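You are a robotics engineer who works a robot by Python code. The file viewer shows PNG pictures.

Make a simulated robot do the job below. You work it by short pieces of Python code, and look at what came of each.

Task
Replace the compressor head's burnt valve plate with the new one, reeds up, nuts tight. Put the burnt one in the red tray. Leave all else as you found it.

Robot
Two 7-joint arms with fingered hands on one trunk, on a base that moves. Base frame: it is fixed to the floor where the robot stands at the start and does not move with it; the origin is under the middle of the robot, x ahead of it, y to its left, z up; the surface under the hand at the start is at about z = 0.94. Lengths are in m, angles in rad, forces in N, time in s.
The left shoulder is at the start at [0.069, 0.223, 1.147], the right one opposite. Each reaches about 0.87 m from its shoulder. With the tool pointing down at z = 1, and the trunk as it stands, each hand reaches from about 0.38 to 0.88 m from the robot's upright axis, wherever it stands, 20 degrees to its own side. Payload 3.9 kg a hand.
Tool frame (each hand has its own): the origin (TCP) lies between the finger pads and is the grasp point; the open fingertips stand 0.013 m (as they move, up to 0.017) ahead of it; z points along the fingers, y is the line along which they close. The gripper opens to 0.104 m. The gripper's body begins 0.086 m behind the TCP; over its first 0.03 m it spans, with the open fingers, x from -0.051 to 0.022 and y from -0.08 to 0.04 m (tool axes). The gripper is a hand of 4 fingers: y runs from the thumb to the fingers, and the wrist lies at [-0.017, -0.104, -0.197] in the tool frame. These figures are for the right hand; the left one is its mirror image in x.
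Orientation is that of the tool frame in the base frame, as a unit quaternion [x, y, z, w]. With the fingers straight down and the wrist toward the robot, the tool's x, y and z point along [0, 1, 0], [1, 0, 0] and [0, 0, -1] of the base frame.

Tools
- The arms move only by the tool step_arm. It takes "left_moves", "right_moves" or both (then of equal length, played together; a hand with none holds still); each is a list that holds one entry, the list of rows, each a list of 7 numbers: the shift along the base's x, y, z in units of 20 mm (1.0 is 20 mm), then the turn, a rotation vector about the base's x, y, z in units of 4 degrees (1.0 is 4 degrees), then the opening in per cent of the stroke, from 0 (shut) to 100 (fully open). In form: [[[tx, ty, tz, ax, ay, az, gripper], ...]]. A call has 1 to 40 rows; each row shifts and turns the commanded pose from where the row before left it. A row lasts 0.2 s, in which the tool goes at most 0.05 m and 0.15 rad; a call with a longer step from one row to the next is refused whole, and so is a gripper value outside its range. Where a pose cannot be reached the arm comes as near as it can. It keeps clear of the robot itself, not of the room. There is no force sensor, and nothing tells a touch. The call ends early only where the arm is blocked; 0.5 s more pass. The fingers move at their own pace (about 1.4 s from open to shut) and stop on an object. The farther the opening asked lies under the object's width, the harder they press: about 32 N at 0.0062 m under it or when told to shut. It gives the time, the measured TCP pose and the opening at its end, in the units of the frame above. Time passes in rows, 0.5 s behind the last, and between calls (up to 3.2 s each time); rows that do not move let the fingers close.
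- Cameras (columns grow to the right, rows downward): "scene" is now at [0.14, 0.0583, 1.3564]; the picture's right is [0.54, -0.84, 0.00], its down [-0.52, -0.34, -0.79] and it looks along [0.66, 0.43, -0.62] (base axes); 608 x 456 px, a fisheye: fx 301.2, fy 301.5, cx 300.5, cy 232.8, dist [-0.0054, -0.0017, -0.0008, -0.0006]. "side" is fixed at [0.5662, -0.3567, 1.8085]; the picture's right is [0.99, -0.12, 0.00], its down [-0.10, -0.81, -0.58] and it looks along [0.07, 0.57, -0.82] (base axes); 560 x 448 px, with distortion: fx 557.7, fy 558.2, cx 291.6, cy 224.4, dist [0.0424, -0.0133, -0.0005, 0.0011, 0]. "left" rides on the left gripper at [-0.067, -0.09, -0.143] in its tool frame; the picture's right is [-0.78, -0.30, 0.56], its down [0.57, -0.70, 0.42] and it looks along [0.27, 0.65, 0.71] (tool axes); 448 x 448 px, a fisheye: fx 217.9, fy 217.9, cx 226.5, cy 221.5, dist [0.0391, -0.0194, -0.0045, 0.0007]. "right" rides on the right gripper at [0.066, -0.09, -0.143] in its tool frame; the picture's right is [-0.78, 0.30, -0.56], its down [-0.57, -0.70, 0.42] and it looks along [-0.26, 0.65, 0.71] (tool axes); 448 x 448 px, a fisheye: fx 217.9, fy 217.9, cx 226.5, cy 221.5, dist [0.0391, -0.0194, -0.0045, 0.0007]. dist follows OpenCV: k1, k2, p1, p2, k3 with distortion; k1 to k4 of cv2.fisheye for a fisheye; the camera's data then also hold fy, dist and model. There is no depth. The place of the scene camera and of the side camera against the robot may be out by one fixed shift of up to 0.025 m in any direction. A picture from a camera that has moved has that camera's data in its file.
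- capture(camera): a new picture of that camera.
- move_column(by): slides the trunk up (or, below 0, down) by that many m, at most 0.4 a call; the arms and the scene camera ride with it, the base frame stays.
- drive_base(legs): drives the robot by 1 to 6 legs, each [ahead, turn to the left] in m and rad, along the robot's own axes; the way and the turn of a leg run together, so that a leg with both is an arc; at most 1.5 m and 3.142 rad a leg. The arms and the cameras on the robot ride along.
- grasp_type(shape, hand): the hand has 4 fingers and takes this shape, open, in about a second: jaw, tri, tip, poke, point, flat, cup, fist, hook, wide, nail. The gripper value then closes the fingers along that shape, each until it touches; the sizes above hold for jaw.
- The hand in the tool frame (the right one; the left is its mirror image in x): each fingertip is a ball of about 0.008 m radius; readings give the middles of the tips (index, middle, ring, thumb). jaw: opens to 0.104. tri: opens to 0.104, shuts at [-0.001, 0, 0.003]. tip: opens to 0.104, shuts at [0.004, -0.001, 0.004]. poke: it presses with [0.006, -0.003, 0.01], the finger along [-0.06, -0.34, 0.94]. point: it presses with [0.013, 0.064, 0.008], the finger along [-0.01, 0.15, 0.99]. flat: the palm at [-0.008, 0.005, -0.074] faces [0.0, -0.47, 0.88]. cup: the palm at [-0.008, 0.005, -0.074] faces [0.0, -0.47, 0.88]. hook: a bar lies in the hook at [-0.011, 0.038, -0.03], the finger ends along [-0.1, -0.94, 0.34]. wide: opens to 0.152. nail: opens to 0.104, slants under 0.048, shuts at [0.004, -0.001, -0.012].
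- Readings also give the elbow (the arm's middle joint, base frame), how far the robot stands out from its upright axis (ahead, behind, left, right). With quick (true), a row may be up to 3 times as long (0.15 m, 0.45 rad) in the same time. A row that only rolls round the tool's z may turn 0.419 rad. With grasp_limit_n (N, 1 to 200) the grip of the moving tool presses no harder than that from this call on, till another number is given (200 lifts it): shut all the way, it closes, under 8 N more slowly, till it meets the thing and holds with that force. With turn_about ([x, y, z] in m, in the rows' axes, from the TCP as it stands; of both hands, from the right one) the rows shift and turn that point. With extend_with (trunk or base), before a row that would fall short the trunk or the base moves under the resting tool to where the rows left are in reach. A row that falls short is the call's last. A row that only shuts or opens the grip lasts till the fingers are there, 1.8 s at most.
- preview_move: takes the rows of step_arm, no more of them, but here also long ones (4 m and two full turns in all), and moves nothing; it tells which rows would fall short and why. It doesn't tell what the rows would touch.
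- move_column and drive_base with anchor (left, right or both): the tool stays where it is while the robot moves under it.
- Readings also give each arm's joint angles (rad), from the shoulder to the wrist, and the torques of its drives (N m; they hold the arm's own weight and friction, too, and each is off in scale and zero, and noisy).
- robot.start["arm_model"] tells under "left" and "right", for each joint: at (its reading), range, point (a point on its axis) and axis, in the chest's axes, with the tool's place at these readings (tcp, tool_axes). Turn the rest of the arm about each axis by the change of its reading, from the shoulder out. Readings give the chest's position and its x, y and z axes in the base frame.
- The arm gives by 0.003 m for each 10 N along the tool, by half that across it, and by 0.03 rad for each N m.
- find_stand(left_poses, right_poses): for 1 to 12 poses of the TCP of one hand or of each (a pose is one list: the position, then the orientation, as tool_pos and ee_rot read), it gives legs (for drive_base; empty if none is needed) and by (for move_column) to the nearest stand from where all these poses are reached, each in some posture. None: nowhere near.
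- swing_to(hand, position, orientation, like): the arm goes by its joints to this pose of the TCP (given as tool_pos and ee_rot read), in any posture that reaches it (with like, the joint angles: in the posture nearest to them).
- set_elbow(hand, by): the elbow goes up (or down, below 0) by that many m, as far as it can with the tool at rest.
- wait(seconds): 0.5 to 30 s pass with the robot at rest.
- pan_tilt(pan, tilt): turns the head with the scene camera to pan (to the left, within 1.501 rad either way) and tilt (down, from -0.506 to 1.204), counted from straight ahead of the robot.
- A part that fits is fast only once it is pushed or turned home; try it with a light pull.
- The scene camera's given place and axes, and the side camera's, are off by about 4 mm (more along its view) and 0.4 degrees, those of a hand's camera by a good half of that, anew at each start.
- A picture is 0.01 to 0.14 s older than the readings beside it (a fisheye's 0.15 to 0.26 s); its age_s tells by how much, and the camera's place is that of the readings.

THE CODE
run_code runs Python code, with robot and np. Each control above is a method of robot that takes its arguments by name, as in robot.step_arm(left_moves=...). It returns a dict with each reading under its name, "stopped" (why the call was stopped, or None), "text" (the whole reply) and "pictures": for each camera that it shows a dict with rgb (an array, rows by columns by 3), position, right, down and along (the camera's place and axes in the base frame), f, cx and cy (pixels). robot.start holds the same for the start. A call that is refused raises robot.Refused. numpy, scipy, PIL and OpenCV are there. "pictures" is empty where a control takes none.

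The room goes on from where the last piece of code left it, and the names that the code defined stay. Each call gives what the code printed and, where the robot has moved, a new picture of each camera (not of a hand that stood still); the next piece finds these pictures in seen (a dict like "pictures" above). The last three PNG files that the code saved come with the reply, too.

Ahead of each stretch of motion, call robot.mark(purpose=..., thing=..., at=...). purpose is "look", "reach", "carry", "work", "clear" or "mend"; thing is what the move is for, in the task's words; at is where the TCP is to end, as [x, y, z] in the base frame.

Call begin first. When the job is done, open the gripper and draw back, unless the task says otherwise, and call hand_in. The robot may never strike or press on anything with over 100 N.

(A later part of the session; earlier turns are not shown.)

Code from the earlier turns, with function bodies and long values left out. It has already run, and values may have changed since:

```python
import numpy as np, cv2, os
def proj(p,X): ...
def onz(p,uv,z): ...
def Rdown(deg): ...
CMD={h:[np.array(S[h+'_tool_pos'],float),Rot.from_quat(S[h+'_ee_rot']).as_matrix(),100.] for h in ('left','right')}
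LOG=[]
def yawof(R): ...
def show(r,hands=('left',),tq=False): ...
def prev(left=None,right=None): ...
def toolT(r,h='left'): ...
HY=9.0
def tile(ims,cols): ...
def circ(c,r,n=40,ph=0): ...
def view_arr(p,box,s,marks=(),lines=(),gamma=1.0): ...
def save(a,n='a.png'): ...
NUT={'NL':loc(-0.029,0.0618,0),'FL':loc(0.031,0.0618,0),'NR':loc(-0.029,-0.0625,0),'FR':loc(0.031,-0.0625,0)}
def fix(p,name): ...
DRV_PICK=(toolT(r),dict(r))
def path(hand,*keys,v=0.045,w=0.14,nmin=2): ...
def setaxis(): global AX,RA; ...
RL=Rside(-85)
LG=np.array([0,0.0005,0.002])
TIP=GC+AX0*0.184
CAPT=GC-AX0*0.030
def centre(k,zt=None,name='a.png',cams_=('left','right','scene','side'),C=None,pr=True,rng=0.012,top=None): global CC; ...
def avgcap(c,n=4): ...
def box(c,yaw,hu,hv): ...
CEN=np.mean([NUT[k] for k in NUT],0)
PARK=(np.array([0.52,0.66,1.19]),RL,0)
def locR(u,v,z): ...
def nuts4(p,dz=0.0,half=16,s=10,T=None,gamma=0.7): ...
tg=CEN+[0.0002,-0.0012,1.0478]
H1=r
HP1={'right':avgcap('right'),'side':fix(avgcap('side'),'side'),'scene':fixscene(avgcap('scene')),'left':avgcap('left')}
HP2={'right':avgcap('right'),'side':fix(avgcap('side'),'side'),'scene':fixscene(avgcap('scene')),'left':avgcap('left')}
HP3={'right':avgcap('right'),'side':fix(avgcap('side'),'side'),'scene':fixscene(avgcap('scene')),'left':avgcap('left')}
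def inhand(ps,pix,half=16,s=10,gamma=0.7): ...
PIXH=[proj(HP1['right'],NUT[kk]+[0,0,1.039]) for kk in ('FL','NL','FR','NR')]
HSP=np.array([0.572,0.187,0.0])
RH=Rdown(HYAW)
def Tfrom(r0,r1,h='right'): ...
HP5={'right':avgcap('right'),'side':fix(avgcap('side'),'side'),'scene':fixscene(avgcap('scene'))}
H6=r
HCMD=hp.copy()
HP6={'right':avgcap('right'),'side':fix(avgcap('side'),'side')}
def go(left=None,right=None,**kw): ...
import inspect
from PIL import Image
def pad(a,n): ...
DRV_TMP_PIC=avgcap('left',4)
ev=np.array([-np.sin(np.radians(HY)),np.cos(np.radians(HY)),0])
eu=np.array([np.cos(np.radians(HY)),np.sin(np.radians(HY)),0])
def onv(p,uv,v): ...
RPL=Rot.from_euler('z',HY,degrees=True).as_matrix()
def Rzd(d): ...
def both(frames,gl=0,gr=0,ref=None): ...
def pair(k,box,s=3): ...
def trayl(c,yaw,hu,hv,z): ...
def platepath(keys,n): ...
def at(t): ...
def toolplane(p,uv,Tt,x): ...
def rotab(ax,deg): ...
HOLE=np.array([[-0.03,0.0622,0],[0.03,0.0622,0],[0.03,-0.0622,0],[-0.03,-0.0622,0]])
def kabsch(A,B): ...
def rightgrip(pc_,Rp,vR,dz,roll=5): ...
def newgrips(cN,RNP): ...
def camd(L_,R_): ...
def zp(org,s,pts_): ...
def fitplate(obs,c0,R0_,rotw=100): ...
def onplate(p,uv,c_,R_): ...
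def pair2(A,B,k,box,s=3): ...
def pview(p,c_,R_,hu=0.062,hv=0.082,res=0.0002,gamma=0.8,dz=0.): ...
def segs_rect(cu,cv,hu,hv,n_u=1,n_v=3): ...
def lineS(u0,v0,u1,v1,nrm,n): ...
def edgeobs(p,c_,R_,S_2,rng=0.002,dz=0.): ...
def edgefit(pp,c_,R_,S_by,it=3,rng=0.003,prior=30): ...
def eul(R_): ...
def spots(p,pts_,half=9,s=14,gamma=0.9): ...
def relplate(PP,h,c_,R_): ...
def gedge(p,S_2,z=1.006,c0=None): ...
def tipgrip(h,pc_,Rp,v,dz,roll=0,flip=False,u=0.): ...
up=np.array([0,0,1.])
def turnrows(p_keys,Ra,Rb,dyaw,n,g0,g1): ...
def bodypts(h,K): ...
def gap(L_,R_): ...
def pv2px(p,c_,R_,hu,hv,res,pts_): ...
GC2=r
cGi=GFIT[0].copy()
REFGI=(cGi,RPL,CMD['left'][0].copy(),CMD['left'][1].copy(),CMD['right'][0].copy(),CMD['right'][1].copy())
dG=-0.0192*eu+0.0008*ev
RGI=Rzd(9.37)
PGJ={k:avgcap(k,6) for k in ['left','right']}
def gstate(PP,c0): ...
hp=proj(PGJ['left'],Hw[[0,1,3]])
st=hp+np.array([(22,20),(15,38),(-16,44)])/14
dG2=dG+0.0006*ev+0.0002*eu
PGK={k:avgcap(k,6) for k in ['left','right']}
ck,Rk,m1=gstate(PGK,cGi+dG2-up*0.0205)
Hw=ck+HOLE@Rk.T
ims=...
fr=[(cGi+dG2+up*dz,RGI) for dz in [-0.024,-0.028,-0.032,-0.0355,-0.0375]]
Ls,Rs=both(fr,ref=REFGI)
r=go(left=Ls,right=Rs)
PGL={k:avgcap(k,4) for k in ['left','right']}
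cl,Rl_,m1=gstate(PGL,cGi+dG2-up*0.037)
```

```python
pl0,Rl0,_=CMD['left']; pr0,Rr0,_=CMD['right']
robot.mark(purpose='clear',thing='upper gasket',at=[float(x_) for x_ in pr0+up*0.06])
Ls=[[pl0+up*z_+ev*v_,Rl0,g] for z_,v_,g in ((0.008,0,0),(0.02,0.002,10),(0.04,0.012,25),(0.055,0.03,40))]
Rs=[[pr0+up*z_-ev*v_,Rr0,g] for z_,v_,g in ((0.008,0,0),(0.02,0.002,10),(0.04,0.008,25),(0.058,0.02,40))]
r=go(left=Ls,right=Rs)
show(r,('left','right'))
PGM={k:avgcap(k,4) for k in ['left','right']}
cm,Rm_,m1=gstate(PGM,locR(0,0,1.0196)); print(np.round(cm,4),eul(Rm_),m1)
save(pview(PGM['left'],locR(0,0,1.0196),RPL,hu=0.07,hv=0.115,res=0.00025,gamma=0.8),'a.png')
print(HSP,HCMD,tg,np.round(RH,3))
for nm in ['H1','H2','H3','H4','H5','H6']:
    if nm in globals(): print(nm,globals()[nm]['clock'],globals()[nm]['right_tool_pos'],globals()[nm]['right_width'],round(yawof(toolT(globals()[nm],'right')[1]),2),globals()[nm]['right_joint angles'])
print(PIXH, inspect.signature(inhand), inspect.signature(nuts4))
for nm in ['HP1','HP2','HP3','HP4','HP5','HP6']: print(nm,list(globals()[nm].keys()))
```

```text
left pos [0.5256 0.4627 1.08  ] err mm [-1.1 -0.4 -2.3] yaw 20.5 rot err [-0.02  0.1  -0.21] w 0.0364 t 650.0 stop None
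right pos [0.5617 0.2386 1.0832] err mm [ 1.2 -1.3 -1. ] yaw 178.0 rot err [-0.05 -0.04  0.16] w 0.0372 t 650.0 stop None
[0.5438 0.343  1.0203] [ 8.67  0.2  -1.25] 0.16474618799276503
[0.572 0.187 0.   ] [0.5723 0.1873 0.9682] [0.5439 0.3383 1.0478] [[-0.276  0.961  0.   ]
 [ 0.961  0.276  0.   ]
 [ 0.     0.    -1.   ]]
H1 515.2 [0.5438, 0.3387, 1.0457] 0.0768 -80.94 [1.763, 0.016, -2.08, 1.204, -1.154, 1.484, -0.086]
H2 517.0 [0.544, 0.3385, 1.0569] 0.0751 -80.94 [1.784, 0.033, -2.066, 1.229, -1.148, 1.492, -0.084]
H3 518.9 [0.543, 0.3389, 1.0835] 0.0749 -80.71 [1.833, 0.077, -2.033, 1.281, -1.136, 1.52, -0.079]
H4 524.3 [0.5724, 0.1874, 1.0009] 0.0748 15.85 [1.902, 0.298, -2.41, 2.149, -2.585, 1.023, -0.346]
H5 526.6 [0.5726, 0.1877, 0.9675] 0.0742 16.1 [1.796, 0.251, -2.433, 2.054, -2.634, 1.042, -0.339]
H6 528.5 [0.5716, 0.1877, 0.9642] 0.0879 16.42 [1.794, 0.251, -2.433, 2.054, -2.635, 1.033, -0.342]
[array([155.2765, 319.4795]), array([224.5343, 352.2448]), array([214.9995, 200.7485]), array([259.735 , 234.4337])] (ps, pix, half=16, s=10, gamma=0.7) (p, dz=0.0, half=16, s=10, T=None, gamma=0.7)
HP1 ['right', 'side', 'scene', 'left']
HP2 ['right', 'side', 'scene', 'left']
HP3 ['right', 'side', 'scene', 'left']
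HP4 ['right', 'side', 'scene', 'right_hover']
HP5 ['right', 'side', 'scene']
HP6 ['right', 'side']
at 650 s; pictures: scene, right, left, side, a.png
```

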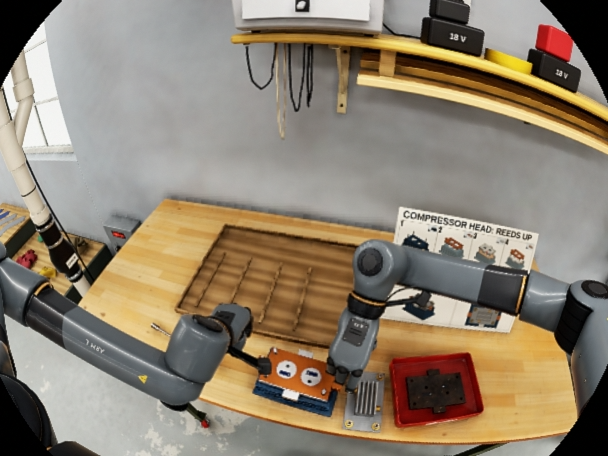

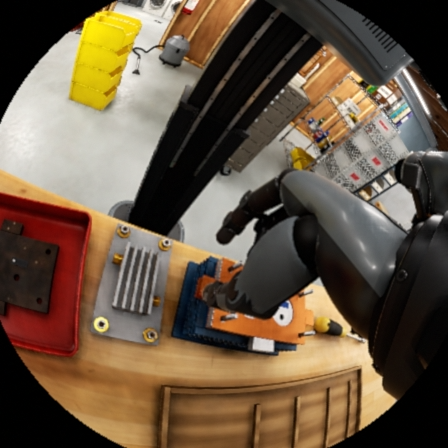

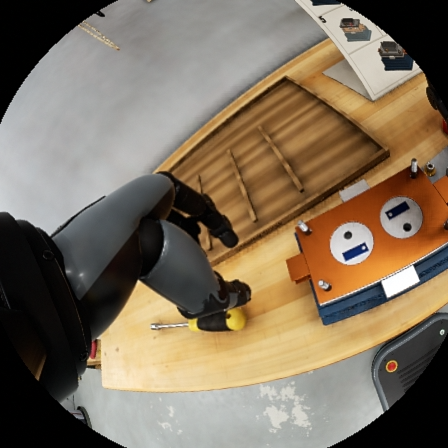

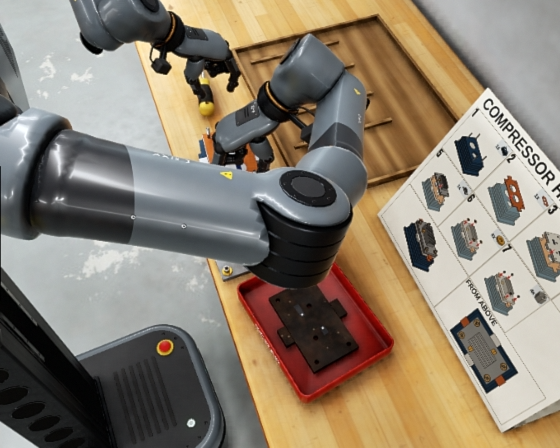

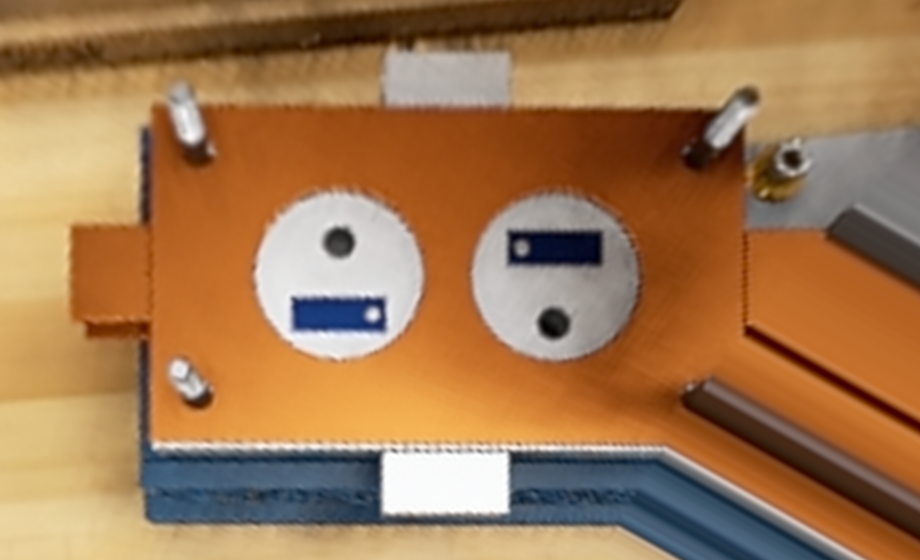

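```python
a=view_arr(PGK['right'],(60,190,190,355),6,gamma=0.8); save(a,'a.png')
ims=[np.array(view_arr(PP['right'],(120,160,320,380),3,gamma=0.7)) for PP in (HP1,HP2,HP3,HP5)]
save(tile(ims,2),'b.png')
ims=[np.array(Image.fromarray(np.clip(PP[k]['rgb'],0,255).astype(np.uint8)[:448,:448])) for PP in (HP1,HP3) for k in ('right','left','side')]
save(tile(ims,3),'c.png')
```

```text
at 650 s; pictures: a.png, b.png, c.png
```

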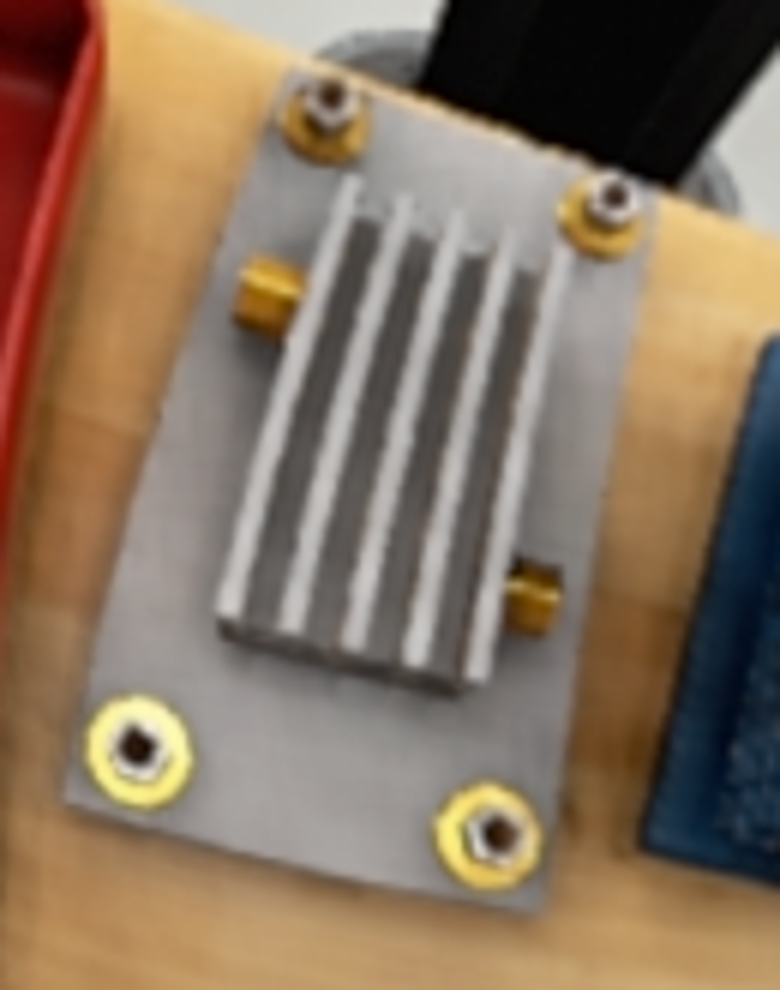

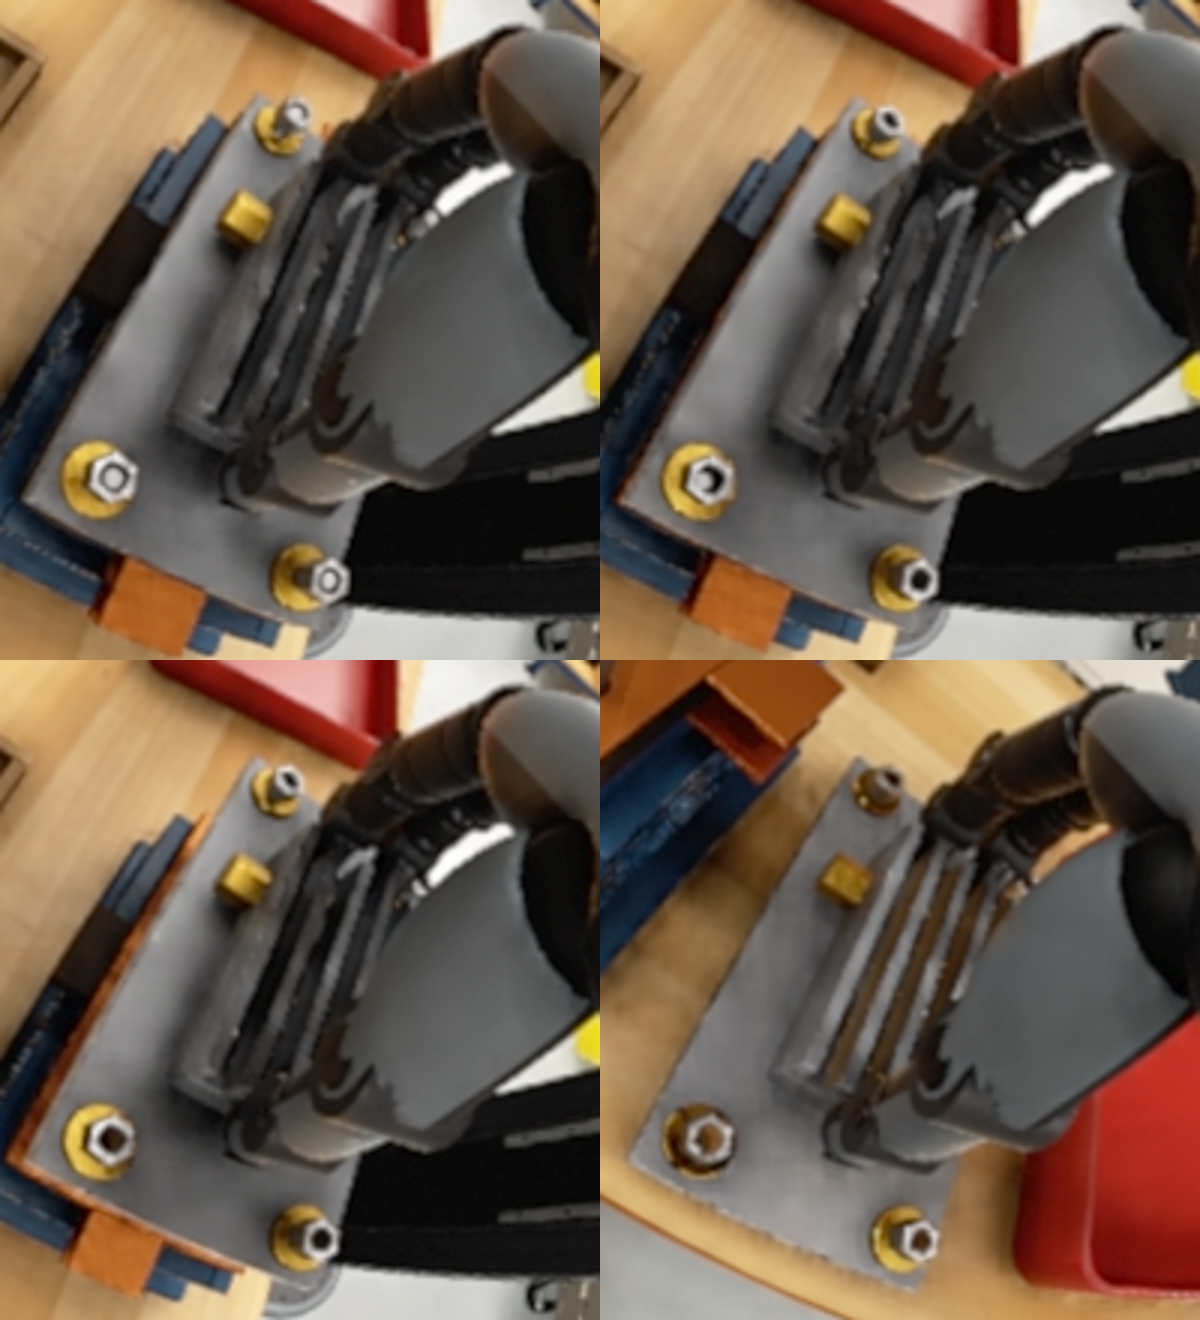

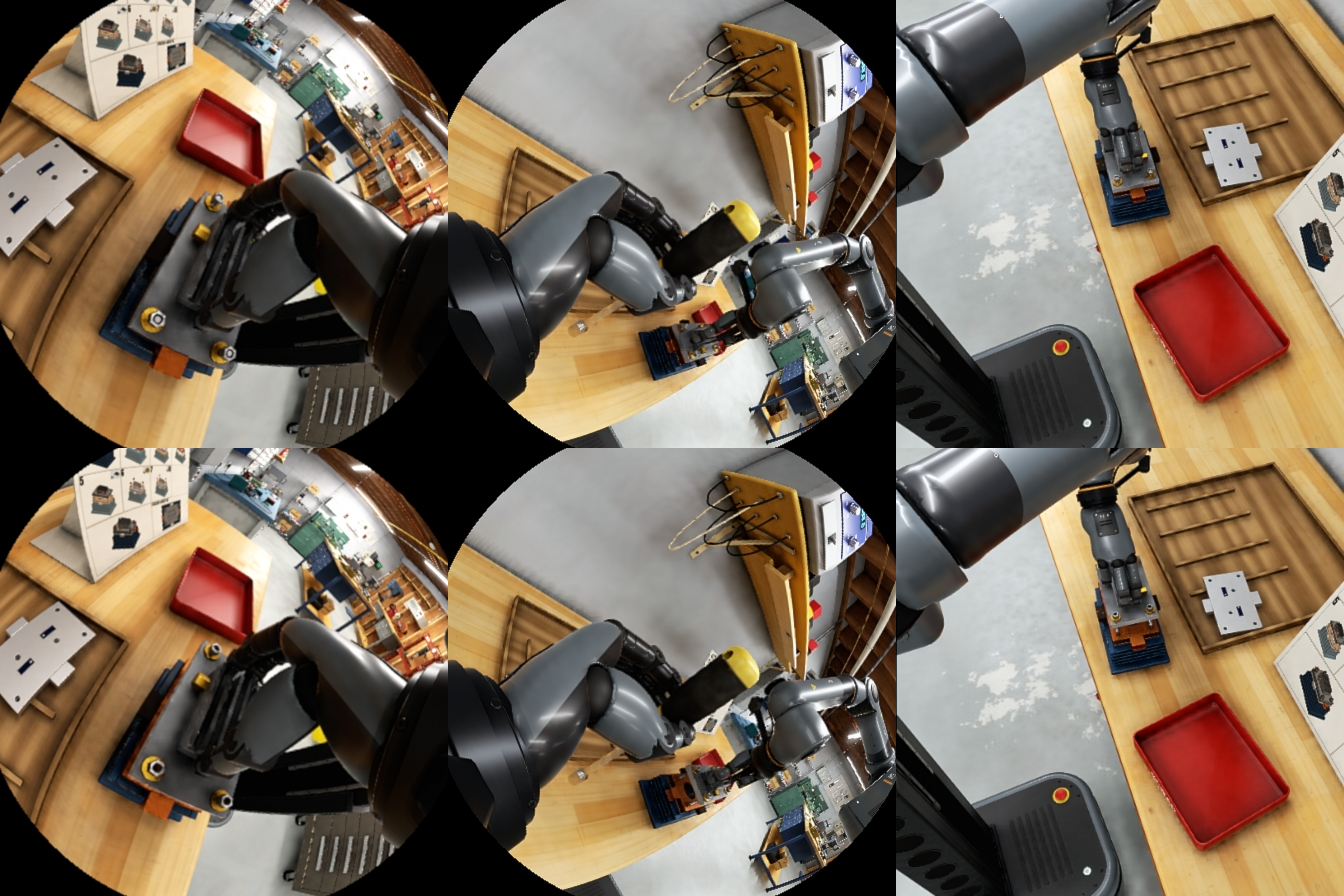

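```python
import linecache
def src(nm):
    fn=globals()[nm]; co=fn.__code__
    L_=linecache.getlines(co.co_filename)
    if not L_: return '# no source '+nm
    i=co.co_firstlineno-1; out=[L_[i]]
    for l in L_[i+1:]:
        if l.strip() and not l.startswith((' ','\t')): break
        out.append(l)
    return ''.join(out).rstrip()
for nm in ['_run','run','go','path','seg','sync','fullsync','syncyaw','rest','Rside','cage','drv','setgrip','relearn','hover','centre','seat_turn','regrip','turn','cycle','liftoff','hop','hop2','rep','capfit','hl','tipW','capworld','pv','inhand','nuts4']:
    print(src(nm)); print()
```

```text
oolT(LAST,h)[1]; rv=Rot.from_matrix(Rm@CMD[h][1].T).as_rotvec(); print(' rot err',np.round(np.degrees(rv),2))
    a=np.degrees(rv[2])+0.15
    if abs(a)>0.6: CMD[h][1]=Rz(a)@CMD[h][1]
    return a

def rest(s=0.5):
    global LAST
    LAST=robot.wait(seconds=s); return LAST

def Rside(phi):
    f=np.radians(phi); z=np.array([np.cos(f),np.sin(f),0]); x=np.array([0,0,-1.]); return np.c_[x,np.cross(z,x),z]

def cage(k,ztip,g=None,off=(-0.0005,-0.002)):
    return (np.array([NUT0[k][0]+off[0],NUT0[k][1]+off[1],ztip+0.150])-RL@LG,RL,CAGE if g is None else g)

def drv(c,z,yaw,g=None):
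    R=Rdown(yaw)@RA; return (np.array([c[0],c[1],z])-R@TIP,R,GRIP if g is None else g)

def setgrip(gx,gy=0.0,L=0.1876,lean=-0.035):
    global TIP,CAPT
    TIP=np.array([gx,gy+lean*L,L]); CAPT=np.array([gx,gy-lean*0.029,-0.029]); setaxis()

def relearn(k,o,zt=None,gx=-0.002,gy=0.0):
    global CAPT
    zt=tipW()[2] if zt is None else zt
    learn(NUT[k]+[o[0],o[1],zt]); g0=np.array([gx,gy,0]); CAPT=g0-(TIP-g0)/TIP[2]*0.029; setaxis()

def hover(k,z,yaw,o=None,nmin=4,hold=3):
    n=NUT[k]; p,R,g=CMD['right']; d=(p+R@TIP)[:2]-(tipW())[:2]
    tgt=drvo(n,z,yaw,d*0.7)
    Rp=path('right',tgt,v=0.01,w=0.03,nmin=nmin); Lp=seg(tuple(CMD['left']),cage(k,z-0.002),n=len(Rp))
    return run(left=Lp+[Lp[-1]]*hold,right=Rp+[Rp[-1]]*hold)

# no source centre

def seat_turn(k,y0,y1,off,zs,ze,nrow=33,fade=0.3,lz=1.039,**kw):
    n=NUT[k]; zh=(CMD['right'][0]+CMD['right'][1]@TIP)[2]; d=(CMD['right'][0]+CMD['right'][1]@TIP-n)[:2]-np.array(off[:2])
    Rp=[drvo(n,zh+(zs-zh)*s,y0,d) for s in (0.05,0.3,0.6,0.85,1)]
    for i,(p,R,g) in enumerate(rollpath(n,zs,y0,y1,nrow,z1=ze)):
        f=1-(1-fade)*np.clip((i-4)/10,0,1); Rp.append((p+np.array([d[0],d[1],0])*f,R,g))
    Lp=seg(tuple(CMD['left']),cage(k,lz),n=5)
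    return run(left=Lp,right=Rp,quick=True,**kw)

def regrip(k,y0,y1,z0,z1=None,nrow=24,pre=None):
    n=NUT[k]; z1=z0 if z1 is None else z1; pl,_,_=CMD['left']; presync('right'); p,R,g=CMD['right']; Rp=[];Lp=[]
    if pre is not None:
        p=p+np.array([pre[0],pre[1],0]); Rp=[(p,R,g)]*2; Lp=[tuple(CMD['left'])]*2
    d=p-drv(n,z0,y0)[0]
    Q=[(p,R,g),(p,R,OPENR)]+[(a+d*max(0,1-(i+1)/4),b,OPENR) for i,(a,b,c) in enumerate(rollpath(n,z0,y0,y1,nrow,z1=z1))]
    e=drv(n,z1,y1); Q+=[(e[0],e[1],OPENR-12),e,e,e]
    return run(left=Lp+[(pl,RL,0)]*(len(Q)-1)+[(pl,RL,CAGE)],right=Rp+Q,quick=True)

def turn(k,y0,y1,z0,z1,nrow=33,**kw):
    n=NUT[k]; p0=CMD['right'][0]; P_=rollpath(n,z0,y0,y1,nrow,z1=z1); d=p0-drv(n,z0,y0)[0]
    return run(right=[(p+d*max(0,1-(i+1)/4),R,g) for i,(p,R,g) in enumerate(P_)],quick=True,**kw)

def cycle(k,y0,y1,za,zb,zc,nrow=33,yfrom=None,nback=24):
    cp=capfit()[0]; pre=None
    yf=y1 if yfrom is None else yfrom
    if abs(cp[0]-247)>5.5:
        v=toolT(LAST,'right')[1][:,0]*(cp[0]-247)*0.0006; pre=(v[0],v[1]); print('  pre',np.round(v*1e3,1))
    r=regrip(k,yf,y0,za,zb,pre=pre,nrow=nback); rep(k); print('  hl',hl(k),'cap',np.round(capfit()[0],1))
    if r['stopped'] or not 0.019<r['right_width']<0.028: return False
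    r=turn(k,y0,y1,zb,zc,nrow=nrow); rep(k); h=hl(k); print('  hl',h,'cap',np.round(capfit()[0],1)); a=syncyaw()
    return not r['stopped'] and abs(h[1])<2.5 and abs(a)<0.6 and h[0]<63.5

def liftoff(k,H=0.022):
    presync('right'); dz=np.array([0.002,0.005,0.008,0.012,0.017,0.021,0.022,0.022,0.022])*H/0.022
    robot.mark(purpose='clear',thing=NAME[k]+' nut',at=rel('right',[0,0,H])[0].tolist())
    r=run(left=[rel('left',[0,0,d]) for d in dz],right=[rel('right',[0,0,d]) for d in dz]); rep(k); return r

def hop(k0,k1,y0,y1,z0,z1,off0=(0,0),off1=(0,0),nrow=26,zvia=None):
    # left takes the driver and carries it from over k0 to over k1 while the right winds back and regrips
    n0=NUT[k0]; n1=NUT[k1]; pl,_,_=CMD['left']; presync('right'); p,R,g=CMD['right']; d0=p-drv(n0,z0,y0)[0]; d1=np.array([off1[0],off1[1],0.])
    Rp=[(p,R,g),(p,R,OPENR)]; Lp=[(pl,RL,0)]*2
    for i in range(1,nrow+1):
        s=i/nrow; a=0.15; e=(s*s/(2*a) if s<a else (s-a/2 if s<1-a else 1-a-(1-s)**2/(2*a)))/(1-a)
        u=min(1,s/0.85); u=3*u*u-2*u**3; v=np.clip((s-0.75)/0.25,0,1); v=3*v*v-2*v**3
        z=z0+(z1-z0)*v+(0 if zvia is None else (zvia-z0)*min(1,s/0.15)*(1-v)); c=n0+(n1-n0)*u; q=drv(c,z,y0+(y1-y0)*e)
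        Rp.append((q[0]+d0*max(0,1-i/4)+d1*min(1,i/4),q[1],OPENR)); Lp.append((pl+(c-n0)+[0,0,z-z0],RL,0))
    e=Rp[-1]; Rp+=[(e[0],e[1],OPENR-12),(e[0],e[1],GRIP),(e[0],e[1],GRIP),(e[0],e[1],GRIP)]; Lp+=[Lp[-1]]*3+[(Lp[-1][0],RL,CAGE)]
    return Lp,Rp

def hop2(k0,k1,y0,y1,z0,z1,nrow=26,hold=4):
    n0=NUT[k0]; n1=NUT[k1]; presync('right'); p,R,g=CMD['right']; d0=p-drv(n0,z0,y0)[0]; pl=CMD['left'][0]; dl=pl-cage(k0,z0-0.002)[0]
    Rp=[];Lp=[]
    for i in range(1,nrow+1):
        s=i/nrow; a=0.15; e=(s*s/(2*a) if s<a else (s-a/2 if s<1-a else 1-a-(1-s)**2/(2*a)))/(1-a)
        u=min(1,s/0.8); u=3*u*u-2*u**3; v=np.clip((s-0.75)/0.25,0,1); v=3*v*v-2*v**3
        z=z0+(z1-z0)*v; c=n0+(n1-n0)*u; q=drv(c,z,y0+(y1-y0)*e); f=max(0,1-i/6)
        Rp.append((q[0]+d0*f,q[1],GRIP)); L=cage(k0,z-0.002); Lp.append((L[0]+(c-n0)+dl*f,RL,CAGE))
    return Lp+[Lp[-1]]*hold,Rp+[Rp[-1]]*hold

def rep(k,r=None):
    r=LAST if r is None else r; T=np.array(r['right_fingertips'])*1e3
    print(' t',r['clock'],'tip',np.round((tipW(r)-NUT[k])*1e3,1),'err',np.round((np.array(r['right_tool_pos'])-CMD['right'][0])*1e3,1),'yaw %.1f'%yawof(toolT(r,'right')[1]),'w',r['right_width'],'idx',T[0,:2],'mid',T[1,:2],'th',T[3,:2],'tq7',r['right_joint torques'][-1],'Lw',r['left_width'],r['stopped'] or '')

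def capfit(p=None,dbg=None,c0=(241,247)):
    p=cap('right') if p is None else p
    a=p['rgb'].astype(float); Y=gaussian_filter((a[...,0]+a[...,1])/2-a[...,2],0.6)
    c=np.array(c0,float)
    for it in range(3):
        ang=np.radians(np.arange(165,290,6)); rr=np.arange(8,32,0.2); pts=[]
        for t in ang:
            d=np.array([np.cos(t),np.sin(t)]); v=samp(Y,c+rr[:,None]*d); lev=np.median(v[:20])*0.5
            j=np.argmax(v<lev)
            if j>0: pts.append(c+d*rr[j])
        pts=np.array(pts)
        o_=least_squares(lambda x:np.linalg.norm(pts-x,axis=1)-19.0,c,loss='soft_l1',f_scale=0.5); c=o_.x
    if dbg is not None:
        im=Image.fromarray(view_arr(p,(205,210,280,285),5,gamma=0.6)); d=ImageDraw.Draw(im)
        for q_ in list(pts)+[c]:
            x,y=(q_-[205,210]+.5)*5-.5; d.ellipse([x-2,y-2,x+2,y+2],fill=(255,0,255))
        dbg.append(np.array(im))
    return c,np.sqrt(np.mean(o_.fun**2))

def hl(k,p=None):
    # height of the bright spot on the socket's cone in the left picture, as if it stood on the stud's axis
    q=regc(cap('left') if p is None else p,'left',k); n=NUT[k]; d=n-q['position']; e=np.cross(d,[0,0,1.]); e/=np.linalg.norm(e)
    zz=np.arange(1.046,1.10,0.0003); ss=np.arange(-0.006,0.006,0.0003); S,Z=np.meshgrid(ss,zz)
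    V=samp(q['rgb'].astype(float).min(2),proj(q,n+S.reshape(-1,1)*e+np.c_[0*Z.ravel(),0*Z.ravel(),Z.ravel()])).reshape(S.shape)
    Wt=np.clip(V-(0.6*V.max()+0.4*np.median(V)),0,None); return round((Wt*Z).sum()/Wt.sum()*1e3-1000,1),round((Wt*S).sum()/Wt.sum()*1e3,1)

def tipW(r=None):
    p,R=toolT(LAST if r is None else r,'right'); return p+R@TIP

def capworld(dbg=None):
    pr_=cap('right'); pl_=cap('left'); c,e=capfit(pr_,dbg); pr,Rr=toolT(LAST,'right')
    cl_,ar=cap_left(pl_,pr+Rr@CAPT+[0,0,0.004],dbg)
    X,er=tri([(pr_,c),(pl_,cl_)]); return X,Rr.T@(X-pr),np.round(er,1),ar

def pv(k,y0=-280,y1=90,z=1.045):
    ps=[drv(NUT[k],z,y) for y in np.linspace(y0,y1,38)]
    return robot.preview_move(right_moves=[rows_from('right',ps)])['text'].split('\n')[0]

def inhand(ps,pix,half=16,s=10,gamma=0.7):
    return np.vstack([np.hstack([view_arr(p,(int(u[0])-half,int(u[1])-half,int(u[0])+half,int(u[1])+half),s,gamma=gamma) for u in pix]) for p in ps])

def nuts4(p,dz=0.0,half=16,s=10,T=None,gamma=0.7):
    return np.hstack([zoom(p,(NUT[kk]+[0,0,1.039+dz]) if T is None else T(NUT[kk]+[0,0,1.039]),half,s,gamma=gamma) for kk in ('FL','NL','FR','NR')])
at 650 s; pictures: none, as the robot has not moved
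```

```python
for nm in ['_run','run','go','path','seg','sync','fullsync','rollpath','drvo','setaxis','learn','regc']:
    print(src(nm)); print()
print(LG,np.round(RL,3),np.round(RA,3),TIP,CAPT,PARK,DRV_PICK)
keys=[k for k in linecache.cache if k.startswith('code')]
print(len(keys),keys[:5],keys[-5:])
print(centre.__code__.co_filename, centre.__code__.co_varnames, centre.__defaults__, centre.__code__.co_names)
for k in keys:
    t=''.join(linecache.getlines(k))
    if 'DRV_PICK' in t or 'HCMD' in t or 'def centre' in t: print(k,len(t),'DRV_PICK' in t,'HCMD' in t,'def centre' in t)
```

```text
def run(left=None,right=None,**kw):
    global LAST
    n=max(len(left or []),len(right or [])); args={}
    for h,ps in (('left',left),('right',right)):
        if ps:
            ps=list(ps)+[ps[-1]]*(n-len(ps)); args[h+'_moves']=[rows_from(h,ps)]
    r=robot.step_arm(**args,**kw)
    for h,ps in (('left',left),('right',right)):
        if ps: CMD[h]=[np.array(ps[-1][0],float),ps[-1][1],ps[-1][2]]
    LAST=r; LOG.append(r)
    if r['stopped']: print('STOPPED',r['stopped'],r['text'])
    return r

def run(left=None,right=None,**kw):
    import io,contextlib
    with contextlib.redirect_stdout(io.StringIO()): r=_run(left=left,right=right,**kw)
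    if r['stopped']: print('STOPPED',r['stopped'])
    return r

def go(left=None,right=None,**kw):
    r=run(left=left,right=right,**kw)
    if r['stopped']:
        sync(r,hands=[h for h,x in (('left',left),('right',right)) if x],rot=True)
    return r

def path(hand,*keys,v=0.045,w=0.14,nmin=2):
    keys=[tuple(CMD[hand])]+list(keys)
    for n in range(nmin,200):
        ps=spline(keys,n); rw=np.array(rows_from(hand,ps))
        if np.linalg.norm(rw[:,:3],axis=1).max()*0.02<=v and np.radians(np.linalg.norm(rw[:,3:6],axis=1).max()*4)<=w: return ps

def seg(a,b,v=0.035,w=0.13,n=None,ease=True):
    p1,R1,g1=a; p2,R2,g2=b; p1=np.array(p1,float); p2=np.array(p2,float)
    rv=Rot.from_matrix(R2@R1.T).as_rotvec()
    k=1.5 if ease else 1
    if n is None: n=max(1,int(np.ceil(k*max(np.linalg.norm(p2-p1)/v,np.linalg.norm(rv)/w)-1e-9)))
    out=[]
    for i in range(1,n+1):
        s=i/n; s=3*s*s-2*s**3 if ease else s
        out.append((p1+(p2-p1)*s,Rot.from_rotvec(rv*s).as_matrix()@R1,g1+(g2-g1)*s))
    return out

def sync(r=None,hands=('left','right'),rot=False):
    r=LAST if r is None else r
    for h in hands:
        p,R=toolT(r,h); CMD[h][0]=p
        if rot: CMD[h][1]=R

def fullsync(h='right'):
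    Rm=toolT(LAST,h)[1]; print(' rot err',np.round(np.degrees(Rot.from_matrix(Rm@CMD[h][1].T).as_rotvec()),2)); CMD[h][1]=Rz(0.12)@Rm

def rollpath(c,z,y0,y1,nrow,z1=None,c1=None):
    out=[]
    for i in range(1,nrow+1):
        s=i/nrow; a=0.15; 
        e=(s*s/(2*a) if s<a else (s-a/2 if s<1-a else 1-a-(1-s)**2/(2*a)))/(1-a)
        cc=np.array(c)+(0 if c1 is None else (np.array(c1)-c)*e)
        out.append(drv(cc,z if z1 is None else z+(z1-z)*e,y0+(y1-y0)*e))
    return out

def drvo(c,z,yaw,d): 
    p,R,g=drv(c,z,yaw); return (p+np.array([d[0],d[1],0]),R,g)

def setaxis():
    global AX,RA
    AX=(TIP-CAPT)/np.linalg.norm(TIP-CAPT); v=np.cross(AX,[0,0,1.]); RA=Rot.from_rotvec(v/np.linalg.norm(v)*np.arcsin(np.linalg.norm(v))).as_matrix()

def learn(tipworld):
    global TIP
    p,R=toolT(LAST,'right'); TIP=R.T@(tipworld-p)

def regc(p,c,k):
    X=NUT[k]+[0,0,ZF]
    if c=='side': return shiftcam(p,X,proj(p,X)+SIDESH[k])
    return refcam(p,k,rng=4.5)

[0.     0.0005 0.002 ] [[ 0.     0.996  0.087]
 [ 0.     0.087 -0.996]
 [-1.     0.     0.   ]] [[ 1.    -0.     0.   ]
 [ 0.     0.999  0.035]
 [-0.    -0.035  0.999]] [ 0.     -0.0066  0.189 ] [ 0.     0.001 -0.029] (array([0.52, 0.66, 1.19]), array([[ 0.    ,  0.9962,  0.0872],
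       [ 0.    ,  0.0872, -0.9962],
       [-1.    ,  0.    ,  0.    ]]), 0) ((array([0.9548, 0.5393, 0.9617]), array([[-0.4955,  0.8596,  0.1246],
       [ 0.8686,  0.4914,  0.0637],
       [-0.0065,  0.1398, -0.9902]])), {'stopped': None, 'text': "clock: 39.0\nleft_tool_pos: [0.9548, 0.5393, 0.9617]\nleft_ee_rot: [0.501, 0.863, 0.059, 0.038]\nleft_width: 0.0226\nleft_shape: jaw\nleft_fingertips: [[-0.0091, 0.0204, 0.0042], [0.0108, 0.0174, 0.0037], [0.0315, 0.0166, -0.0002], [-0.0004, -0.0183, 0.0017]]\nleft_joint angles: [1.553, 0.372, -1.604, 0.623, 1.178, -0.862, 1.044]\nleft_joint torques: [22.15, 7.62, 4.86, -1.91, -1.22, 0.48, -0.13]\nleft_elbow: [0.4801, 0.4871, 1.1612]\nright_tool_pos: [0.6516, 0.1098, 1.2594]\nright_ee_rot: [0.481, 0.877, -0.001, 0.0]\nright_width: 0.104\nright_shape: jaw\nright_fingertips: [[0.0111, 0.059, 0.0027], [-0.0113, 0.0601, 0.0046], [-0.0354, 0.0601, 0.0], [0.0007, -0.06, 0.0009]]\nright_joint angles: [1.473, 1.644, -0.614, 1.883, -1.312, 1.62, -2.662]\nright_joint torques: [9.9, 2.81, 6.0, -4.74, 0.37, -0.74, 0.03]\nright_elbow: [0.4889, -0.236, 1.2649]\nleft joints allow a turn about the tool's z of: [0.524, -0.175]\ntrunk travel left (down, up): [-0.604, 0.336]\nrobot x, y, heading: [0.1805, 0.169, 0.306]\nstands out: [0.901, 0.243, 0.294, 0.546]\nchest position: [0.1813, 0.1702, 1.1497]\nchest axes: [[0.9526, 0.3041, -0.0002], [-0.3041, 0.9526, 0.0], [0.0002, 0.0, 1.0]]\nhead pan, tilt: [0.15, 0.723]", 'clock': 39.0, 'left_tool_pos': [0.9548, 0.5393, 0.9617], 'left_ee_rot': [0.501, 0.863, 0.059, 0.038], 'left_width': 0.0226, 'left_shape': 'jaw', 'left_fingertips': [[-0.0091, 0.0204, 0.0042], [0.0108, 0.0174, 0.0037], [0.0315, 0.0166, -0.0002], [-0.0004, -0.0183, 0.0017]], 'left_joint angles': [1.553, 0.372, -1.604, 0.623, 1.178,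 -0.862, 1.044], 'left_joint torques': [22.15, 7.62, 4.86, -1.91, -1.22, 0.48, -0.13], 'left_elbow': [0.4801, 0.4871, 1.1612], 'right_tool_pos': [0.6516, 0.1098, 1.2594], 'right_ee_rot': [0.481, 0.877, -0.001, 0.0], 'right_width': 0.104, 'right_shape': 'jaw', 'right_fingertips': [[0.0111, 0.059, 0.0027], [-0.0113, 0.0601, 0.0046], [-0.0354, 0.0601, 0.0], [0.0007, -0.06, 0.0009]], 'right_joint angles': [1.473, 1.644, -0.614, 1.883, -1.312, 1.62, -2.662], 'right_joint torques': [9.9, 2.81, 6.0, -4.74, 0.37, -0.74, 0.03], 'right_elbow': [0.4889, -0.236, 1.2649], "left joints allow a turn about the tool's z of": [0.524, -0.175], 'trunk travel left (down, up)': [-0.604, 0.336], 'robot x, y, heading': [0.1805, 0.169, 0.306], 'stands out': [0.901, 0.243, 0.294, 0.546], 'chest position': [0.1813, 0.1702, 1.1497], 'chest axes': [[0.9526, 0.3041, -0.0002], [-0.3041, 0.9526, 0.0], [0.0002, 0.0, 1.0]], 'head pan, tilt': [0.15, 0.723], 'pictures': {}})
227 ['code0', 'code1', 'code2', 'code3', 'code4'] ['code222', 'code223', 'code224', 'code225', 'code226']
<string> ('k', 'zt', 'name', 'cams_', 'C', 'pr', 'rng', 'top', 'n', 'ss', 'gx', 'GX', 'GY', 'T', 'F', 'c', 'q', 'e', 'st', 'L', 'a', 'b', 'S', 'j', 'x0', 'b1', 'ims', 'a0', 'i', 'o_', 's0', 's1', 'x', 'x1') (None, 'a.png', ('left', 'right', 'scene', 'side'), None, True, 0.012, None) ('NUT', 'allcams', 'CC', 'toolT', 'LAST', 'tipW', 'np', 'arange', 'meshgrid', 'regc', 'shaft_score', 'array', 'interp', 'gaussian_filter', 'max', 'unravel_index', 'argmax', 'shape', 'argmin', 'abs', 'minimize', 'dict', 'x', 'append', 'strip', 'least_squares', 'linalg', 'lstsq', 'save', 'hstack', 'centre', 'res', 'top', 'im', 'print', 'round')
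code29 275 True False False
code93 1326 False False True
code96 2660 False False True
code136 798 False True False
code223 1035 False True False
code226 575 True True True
at 650 s; pictures: none, as the robot has not moved
```

```python
cD=np.array([0.49,0.66,0.955]); RD_=Rzd(0)
ims=[pview(p,cD,RD_,hu=0.045,hv=0.14,res=0.0003,gamma=0.8) for p in (DRV_TMP_PIC,PGK['left'],PGM['left'],fix(avgcap('side',4),'side'))]
save(np.vstack(ims),'a.png')
```

```text
at 650 s; pictures: a.png
```

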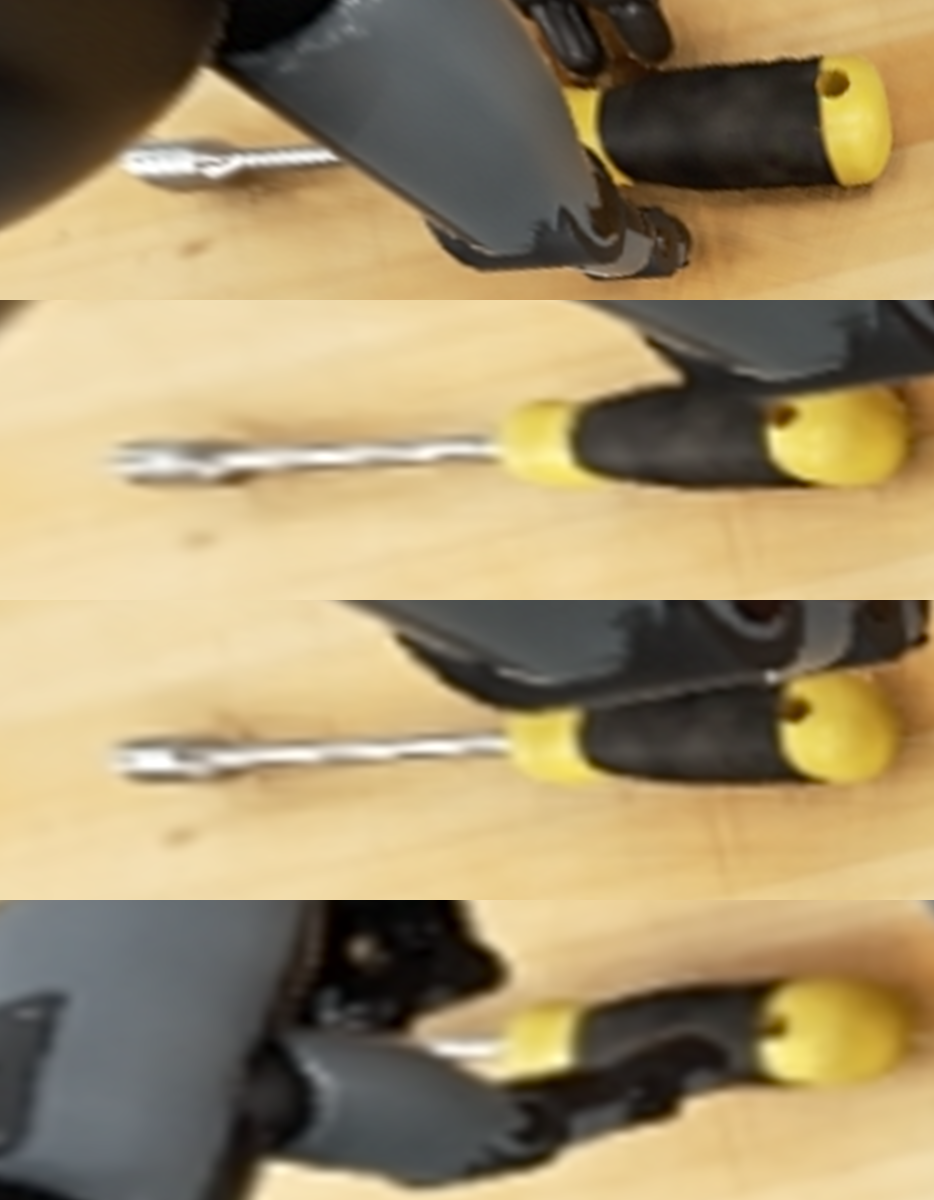

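```python
pr0,Rr0,_=CMD['right']; pl0,Rl0,_=CMD['left']
dy=(16-yawof(Rr0))%360; print(dy)
RT=turnrows([pr0,np.array([0.568,0.205,1.088]),np.array([0.572,0.189,1.07]),HCMD+up*0.06],Rr0,RH,dy,29,40,88)
DPK=np.array([0.4928,0.611,0.9575]); RDP=Rdown(2.1)
LT=path('left',(np.array([0.505,0.55,1.065]),Rdown(10),45),(DPK+up*0.05,RDP,50),v=0.02)
pv_=prev(left=pad(LT,len(RT)),right=RT); print(len(LT),pv_)
print(min(gap(a_,b_) for a_,b_ in zip(pad(LT,len(RT)),RT)))
assert pv_.startswith('every row')
robot.mark(purpose='reach',thing='compressor head',at=HCMD.tolist())
r=go(left=LT,right=RT)
show(r,('left','right'),tq=True)
r=robot.grasp_type(shape='tri',hand='right'); LAST=r; LOG.append(r); CMD['right'][2]=100
PH0=avgcap('right',6); PH0r=r
Tr=Tfrom(H1,H6)
hl_=[Tr(box(CEN+[0,0,1.0315],HY,0.042,0.074))]+[Tr(circ(NUT[k]+[0,0,1.033],0.0075)) for k in NUT]
save(view_arr(PH0,(100,160,330,390),4,lines=hl_,gamma=0.7),'a.png')
```

```text
198.12120867219386
11 every row is in reach
left fingertips at the last pose, as now bent (base frame): [[0.519, 0.602, 1.003], [0.487, 0.621, 1.053], [0.484, 0.64, 1.061], [0.463, 0.609, 1.004]]
right fingertips at the last pose, as now bent (base frame): [[0.595, 0.203, 1.024], [0.572, 0.175, 1.073], [0.573, 0.156, 1.082], [0.544, 0.178, 1.025]]
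0.10786483390273036
left pos [0.4904 0.6089 1.0053] err mm [-2.4 -2.1 -2.2] yaw 2.3 rot err [0.16 0.16 0.17] w 0.0508 t 656.1 stop None
   q [0.866, 1.672, -1.854, 2.037, -0.384, -0.283, 1.927] tq [7.11, 10.37, 5.78, 1.61, -0.24, -0.19, -0.25] tips [[-0.0101, 0.032, 0.0048], [0.0105, -0.0031, -0.0455], [0.0302, -0.0074, -0.0537], [0.0004, -0.0339, 0.0034]]
right pos [0.5728 0.186  1.0269] err mm [ 0.5 -1.3 -1.3] yaw 15.9 rot err [ 0.   -0.   -0.06] w 0.0926 t 656.1 stop None
   q [1.724, 0.714, -2.185, 2.25, -2.599, 1.147, -0.789] tq [13.39, 2.93, 4.36, -0.03, -0.03, 0.39, 0.1] tips [[0.0119, 0.0528, 0.0045], [-0.0116, -0.0034, -0.0446], [-0.03, -0.007, -0.0537], [-0.0007, -0.054, 0.003]]
at 657 s; pictures: scene, right, left, side, a.png
```

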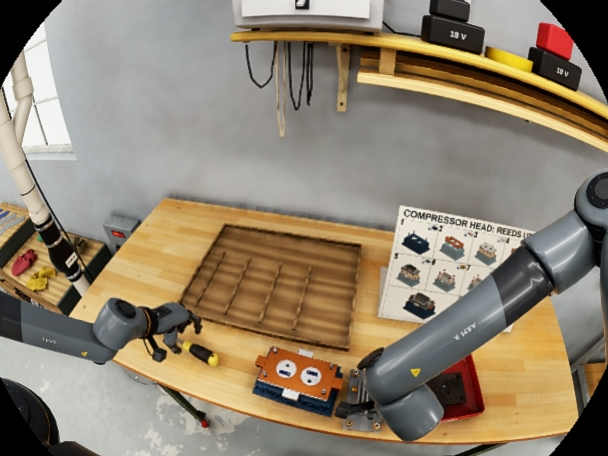

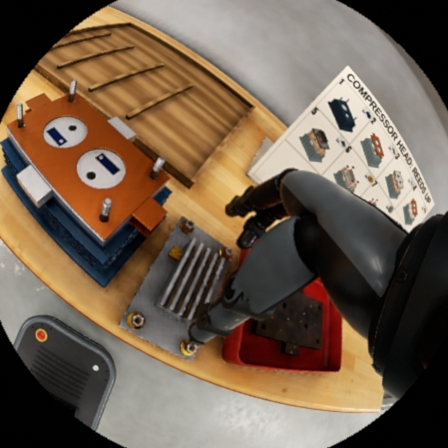

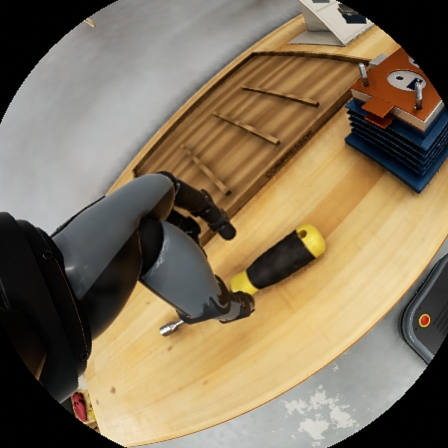

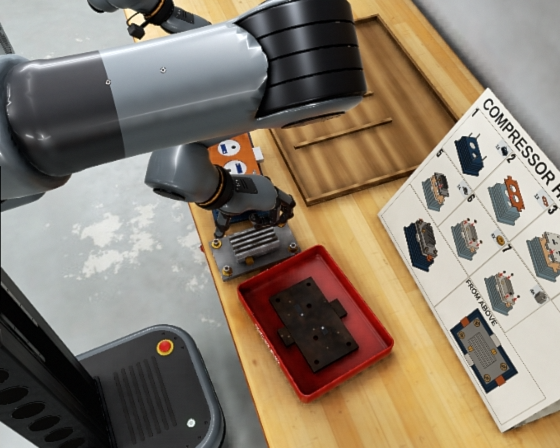

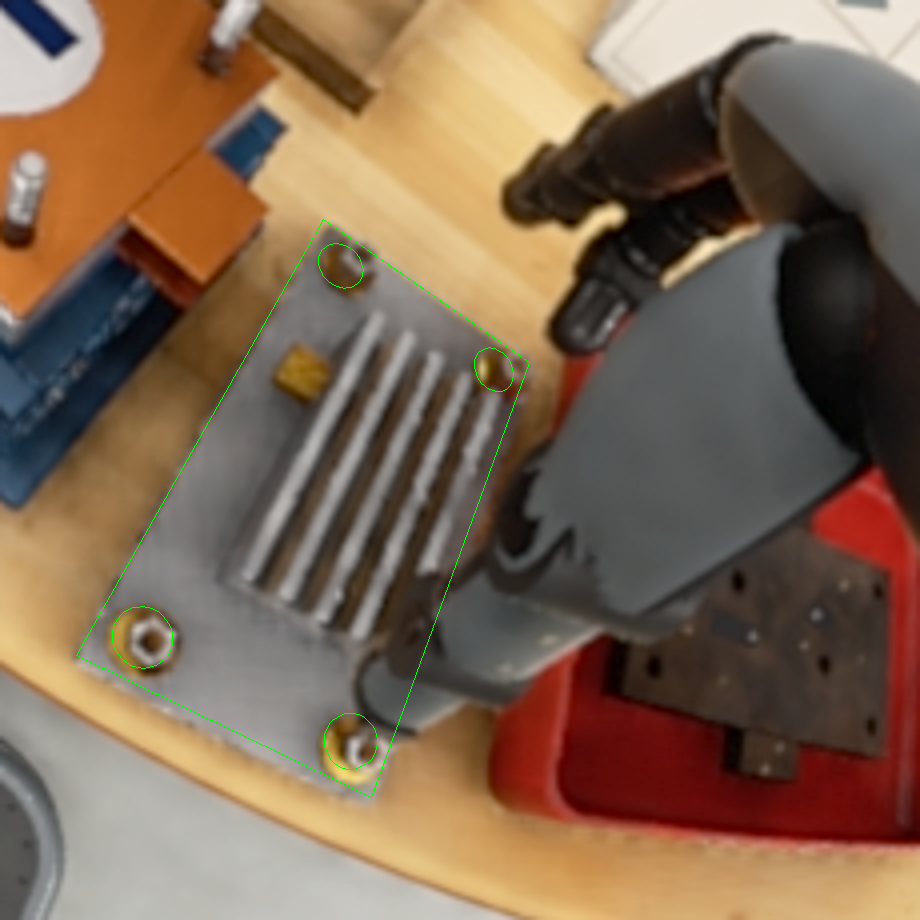

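```python
print(LAST['right_fingertips'])
hg=np.array([0.5724,0.1885,0.9678])
Rp=[(hg+up*z_,RH,g) for z_,g in ((0.053,94),(0.04,90),(0.025,88),(0.012,88),(0.004,88),(0.0,88))]
r=go(right=Rp); show(r,('right',),True); HA=r
PHA=avgcap('right',6)
save(inhand([HP5['right'],HP6['right'],PHA],PIXH),'a.png')
save(np.hstack([view_arr(p,(120,160,320,380),3,gamma=0.7) for p in (HP5['right'],PHA)]),'b.png')
```

```text
[[0.0121, 0.057, 0.0027], [-0.0108, 0.0553, 0.004], [-0.03, -0.007, -0.0537], [0.0002, -0.0602, 0.0011]]
right pos [0.5705 0.1872 0.9695] err mm [-1.9 -1.3  1.7] yaw 15.8 rot err [-0.09  0.07 -0.15] w 0.0888 t 658.6 stop None
   q [1.562, 0.611, -2.206, 2.101, -2.712, 1.154, -0.745] tq [13.75, 3.37, 4.05, 0.89, -0.07, 0.56, 0.09] tips [[0.0123, 0.0524, 0.0037], [-0.011, 0.0544, 0.0038], [-0.0302, -0.0069, -0.0526], [0.0009, -0.0542, 0.0016]]
at 659 s; pictures: scene, right, side, a.png, b.png
```

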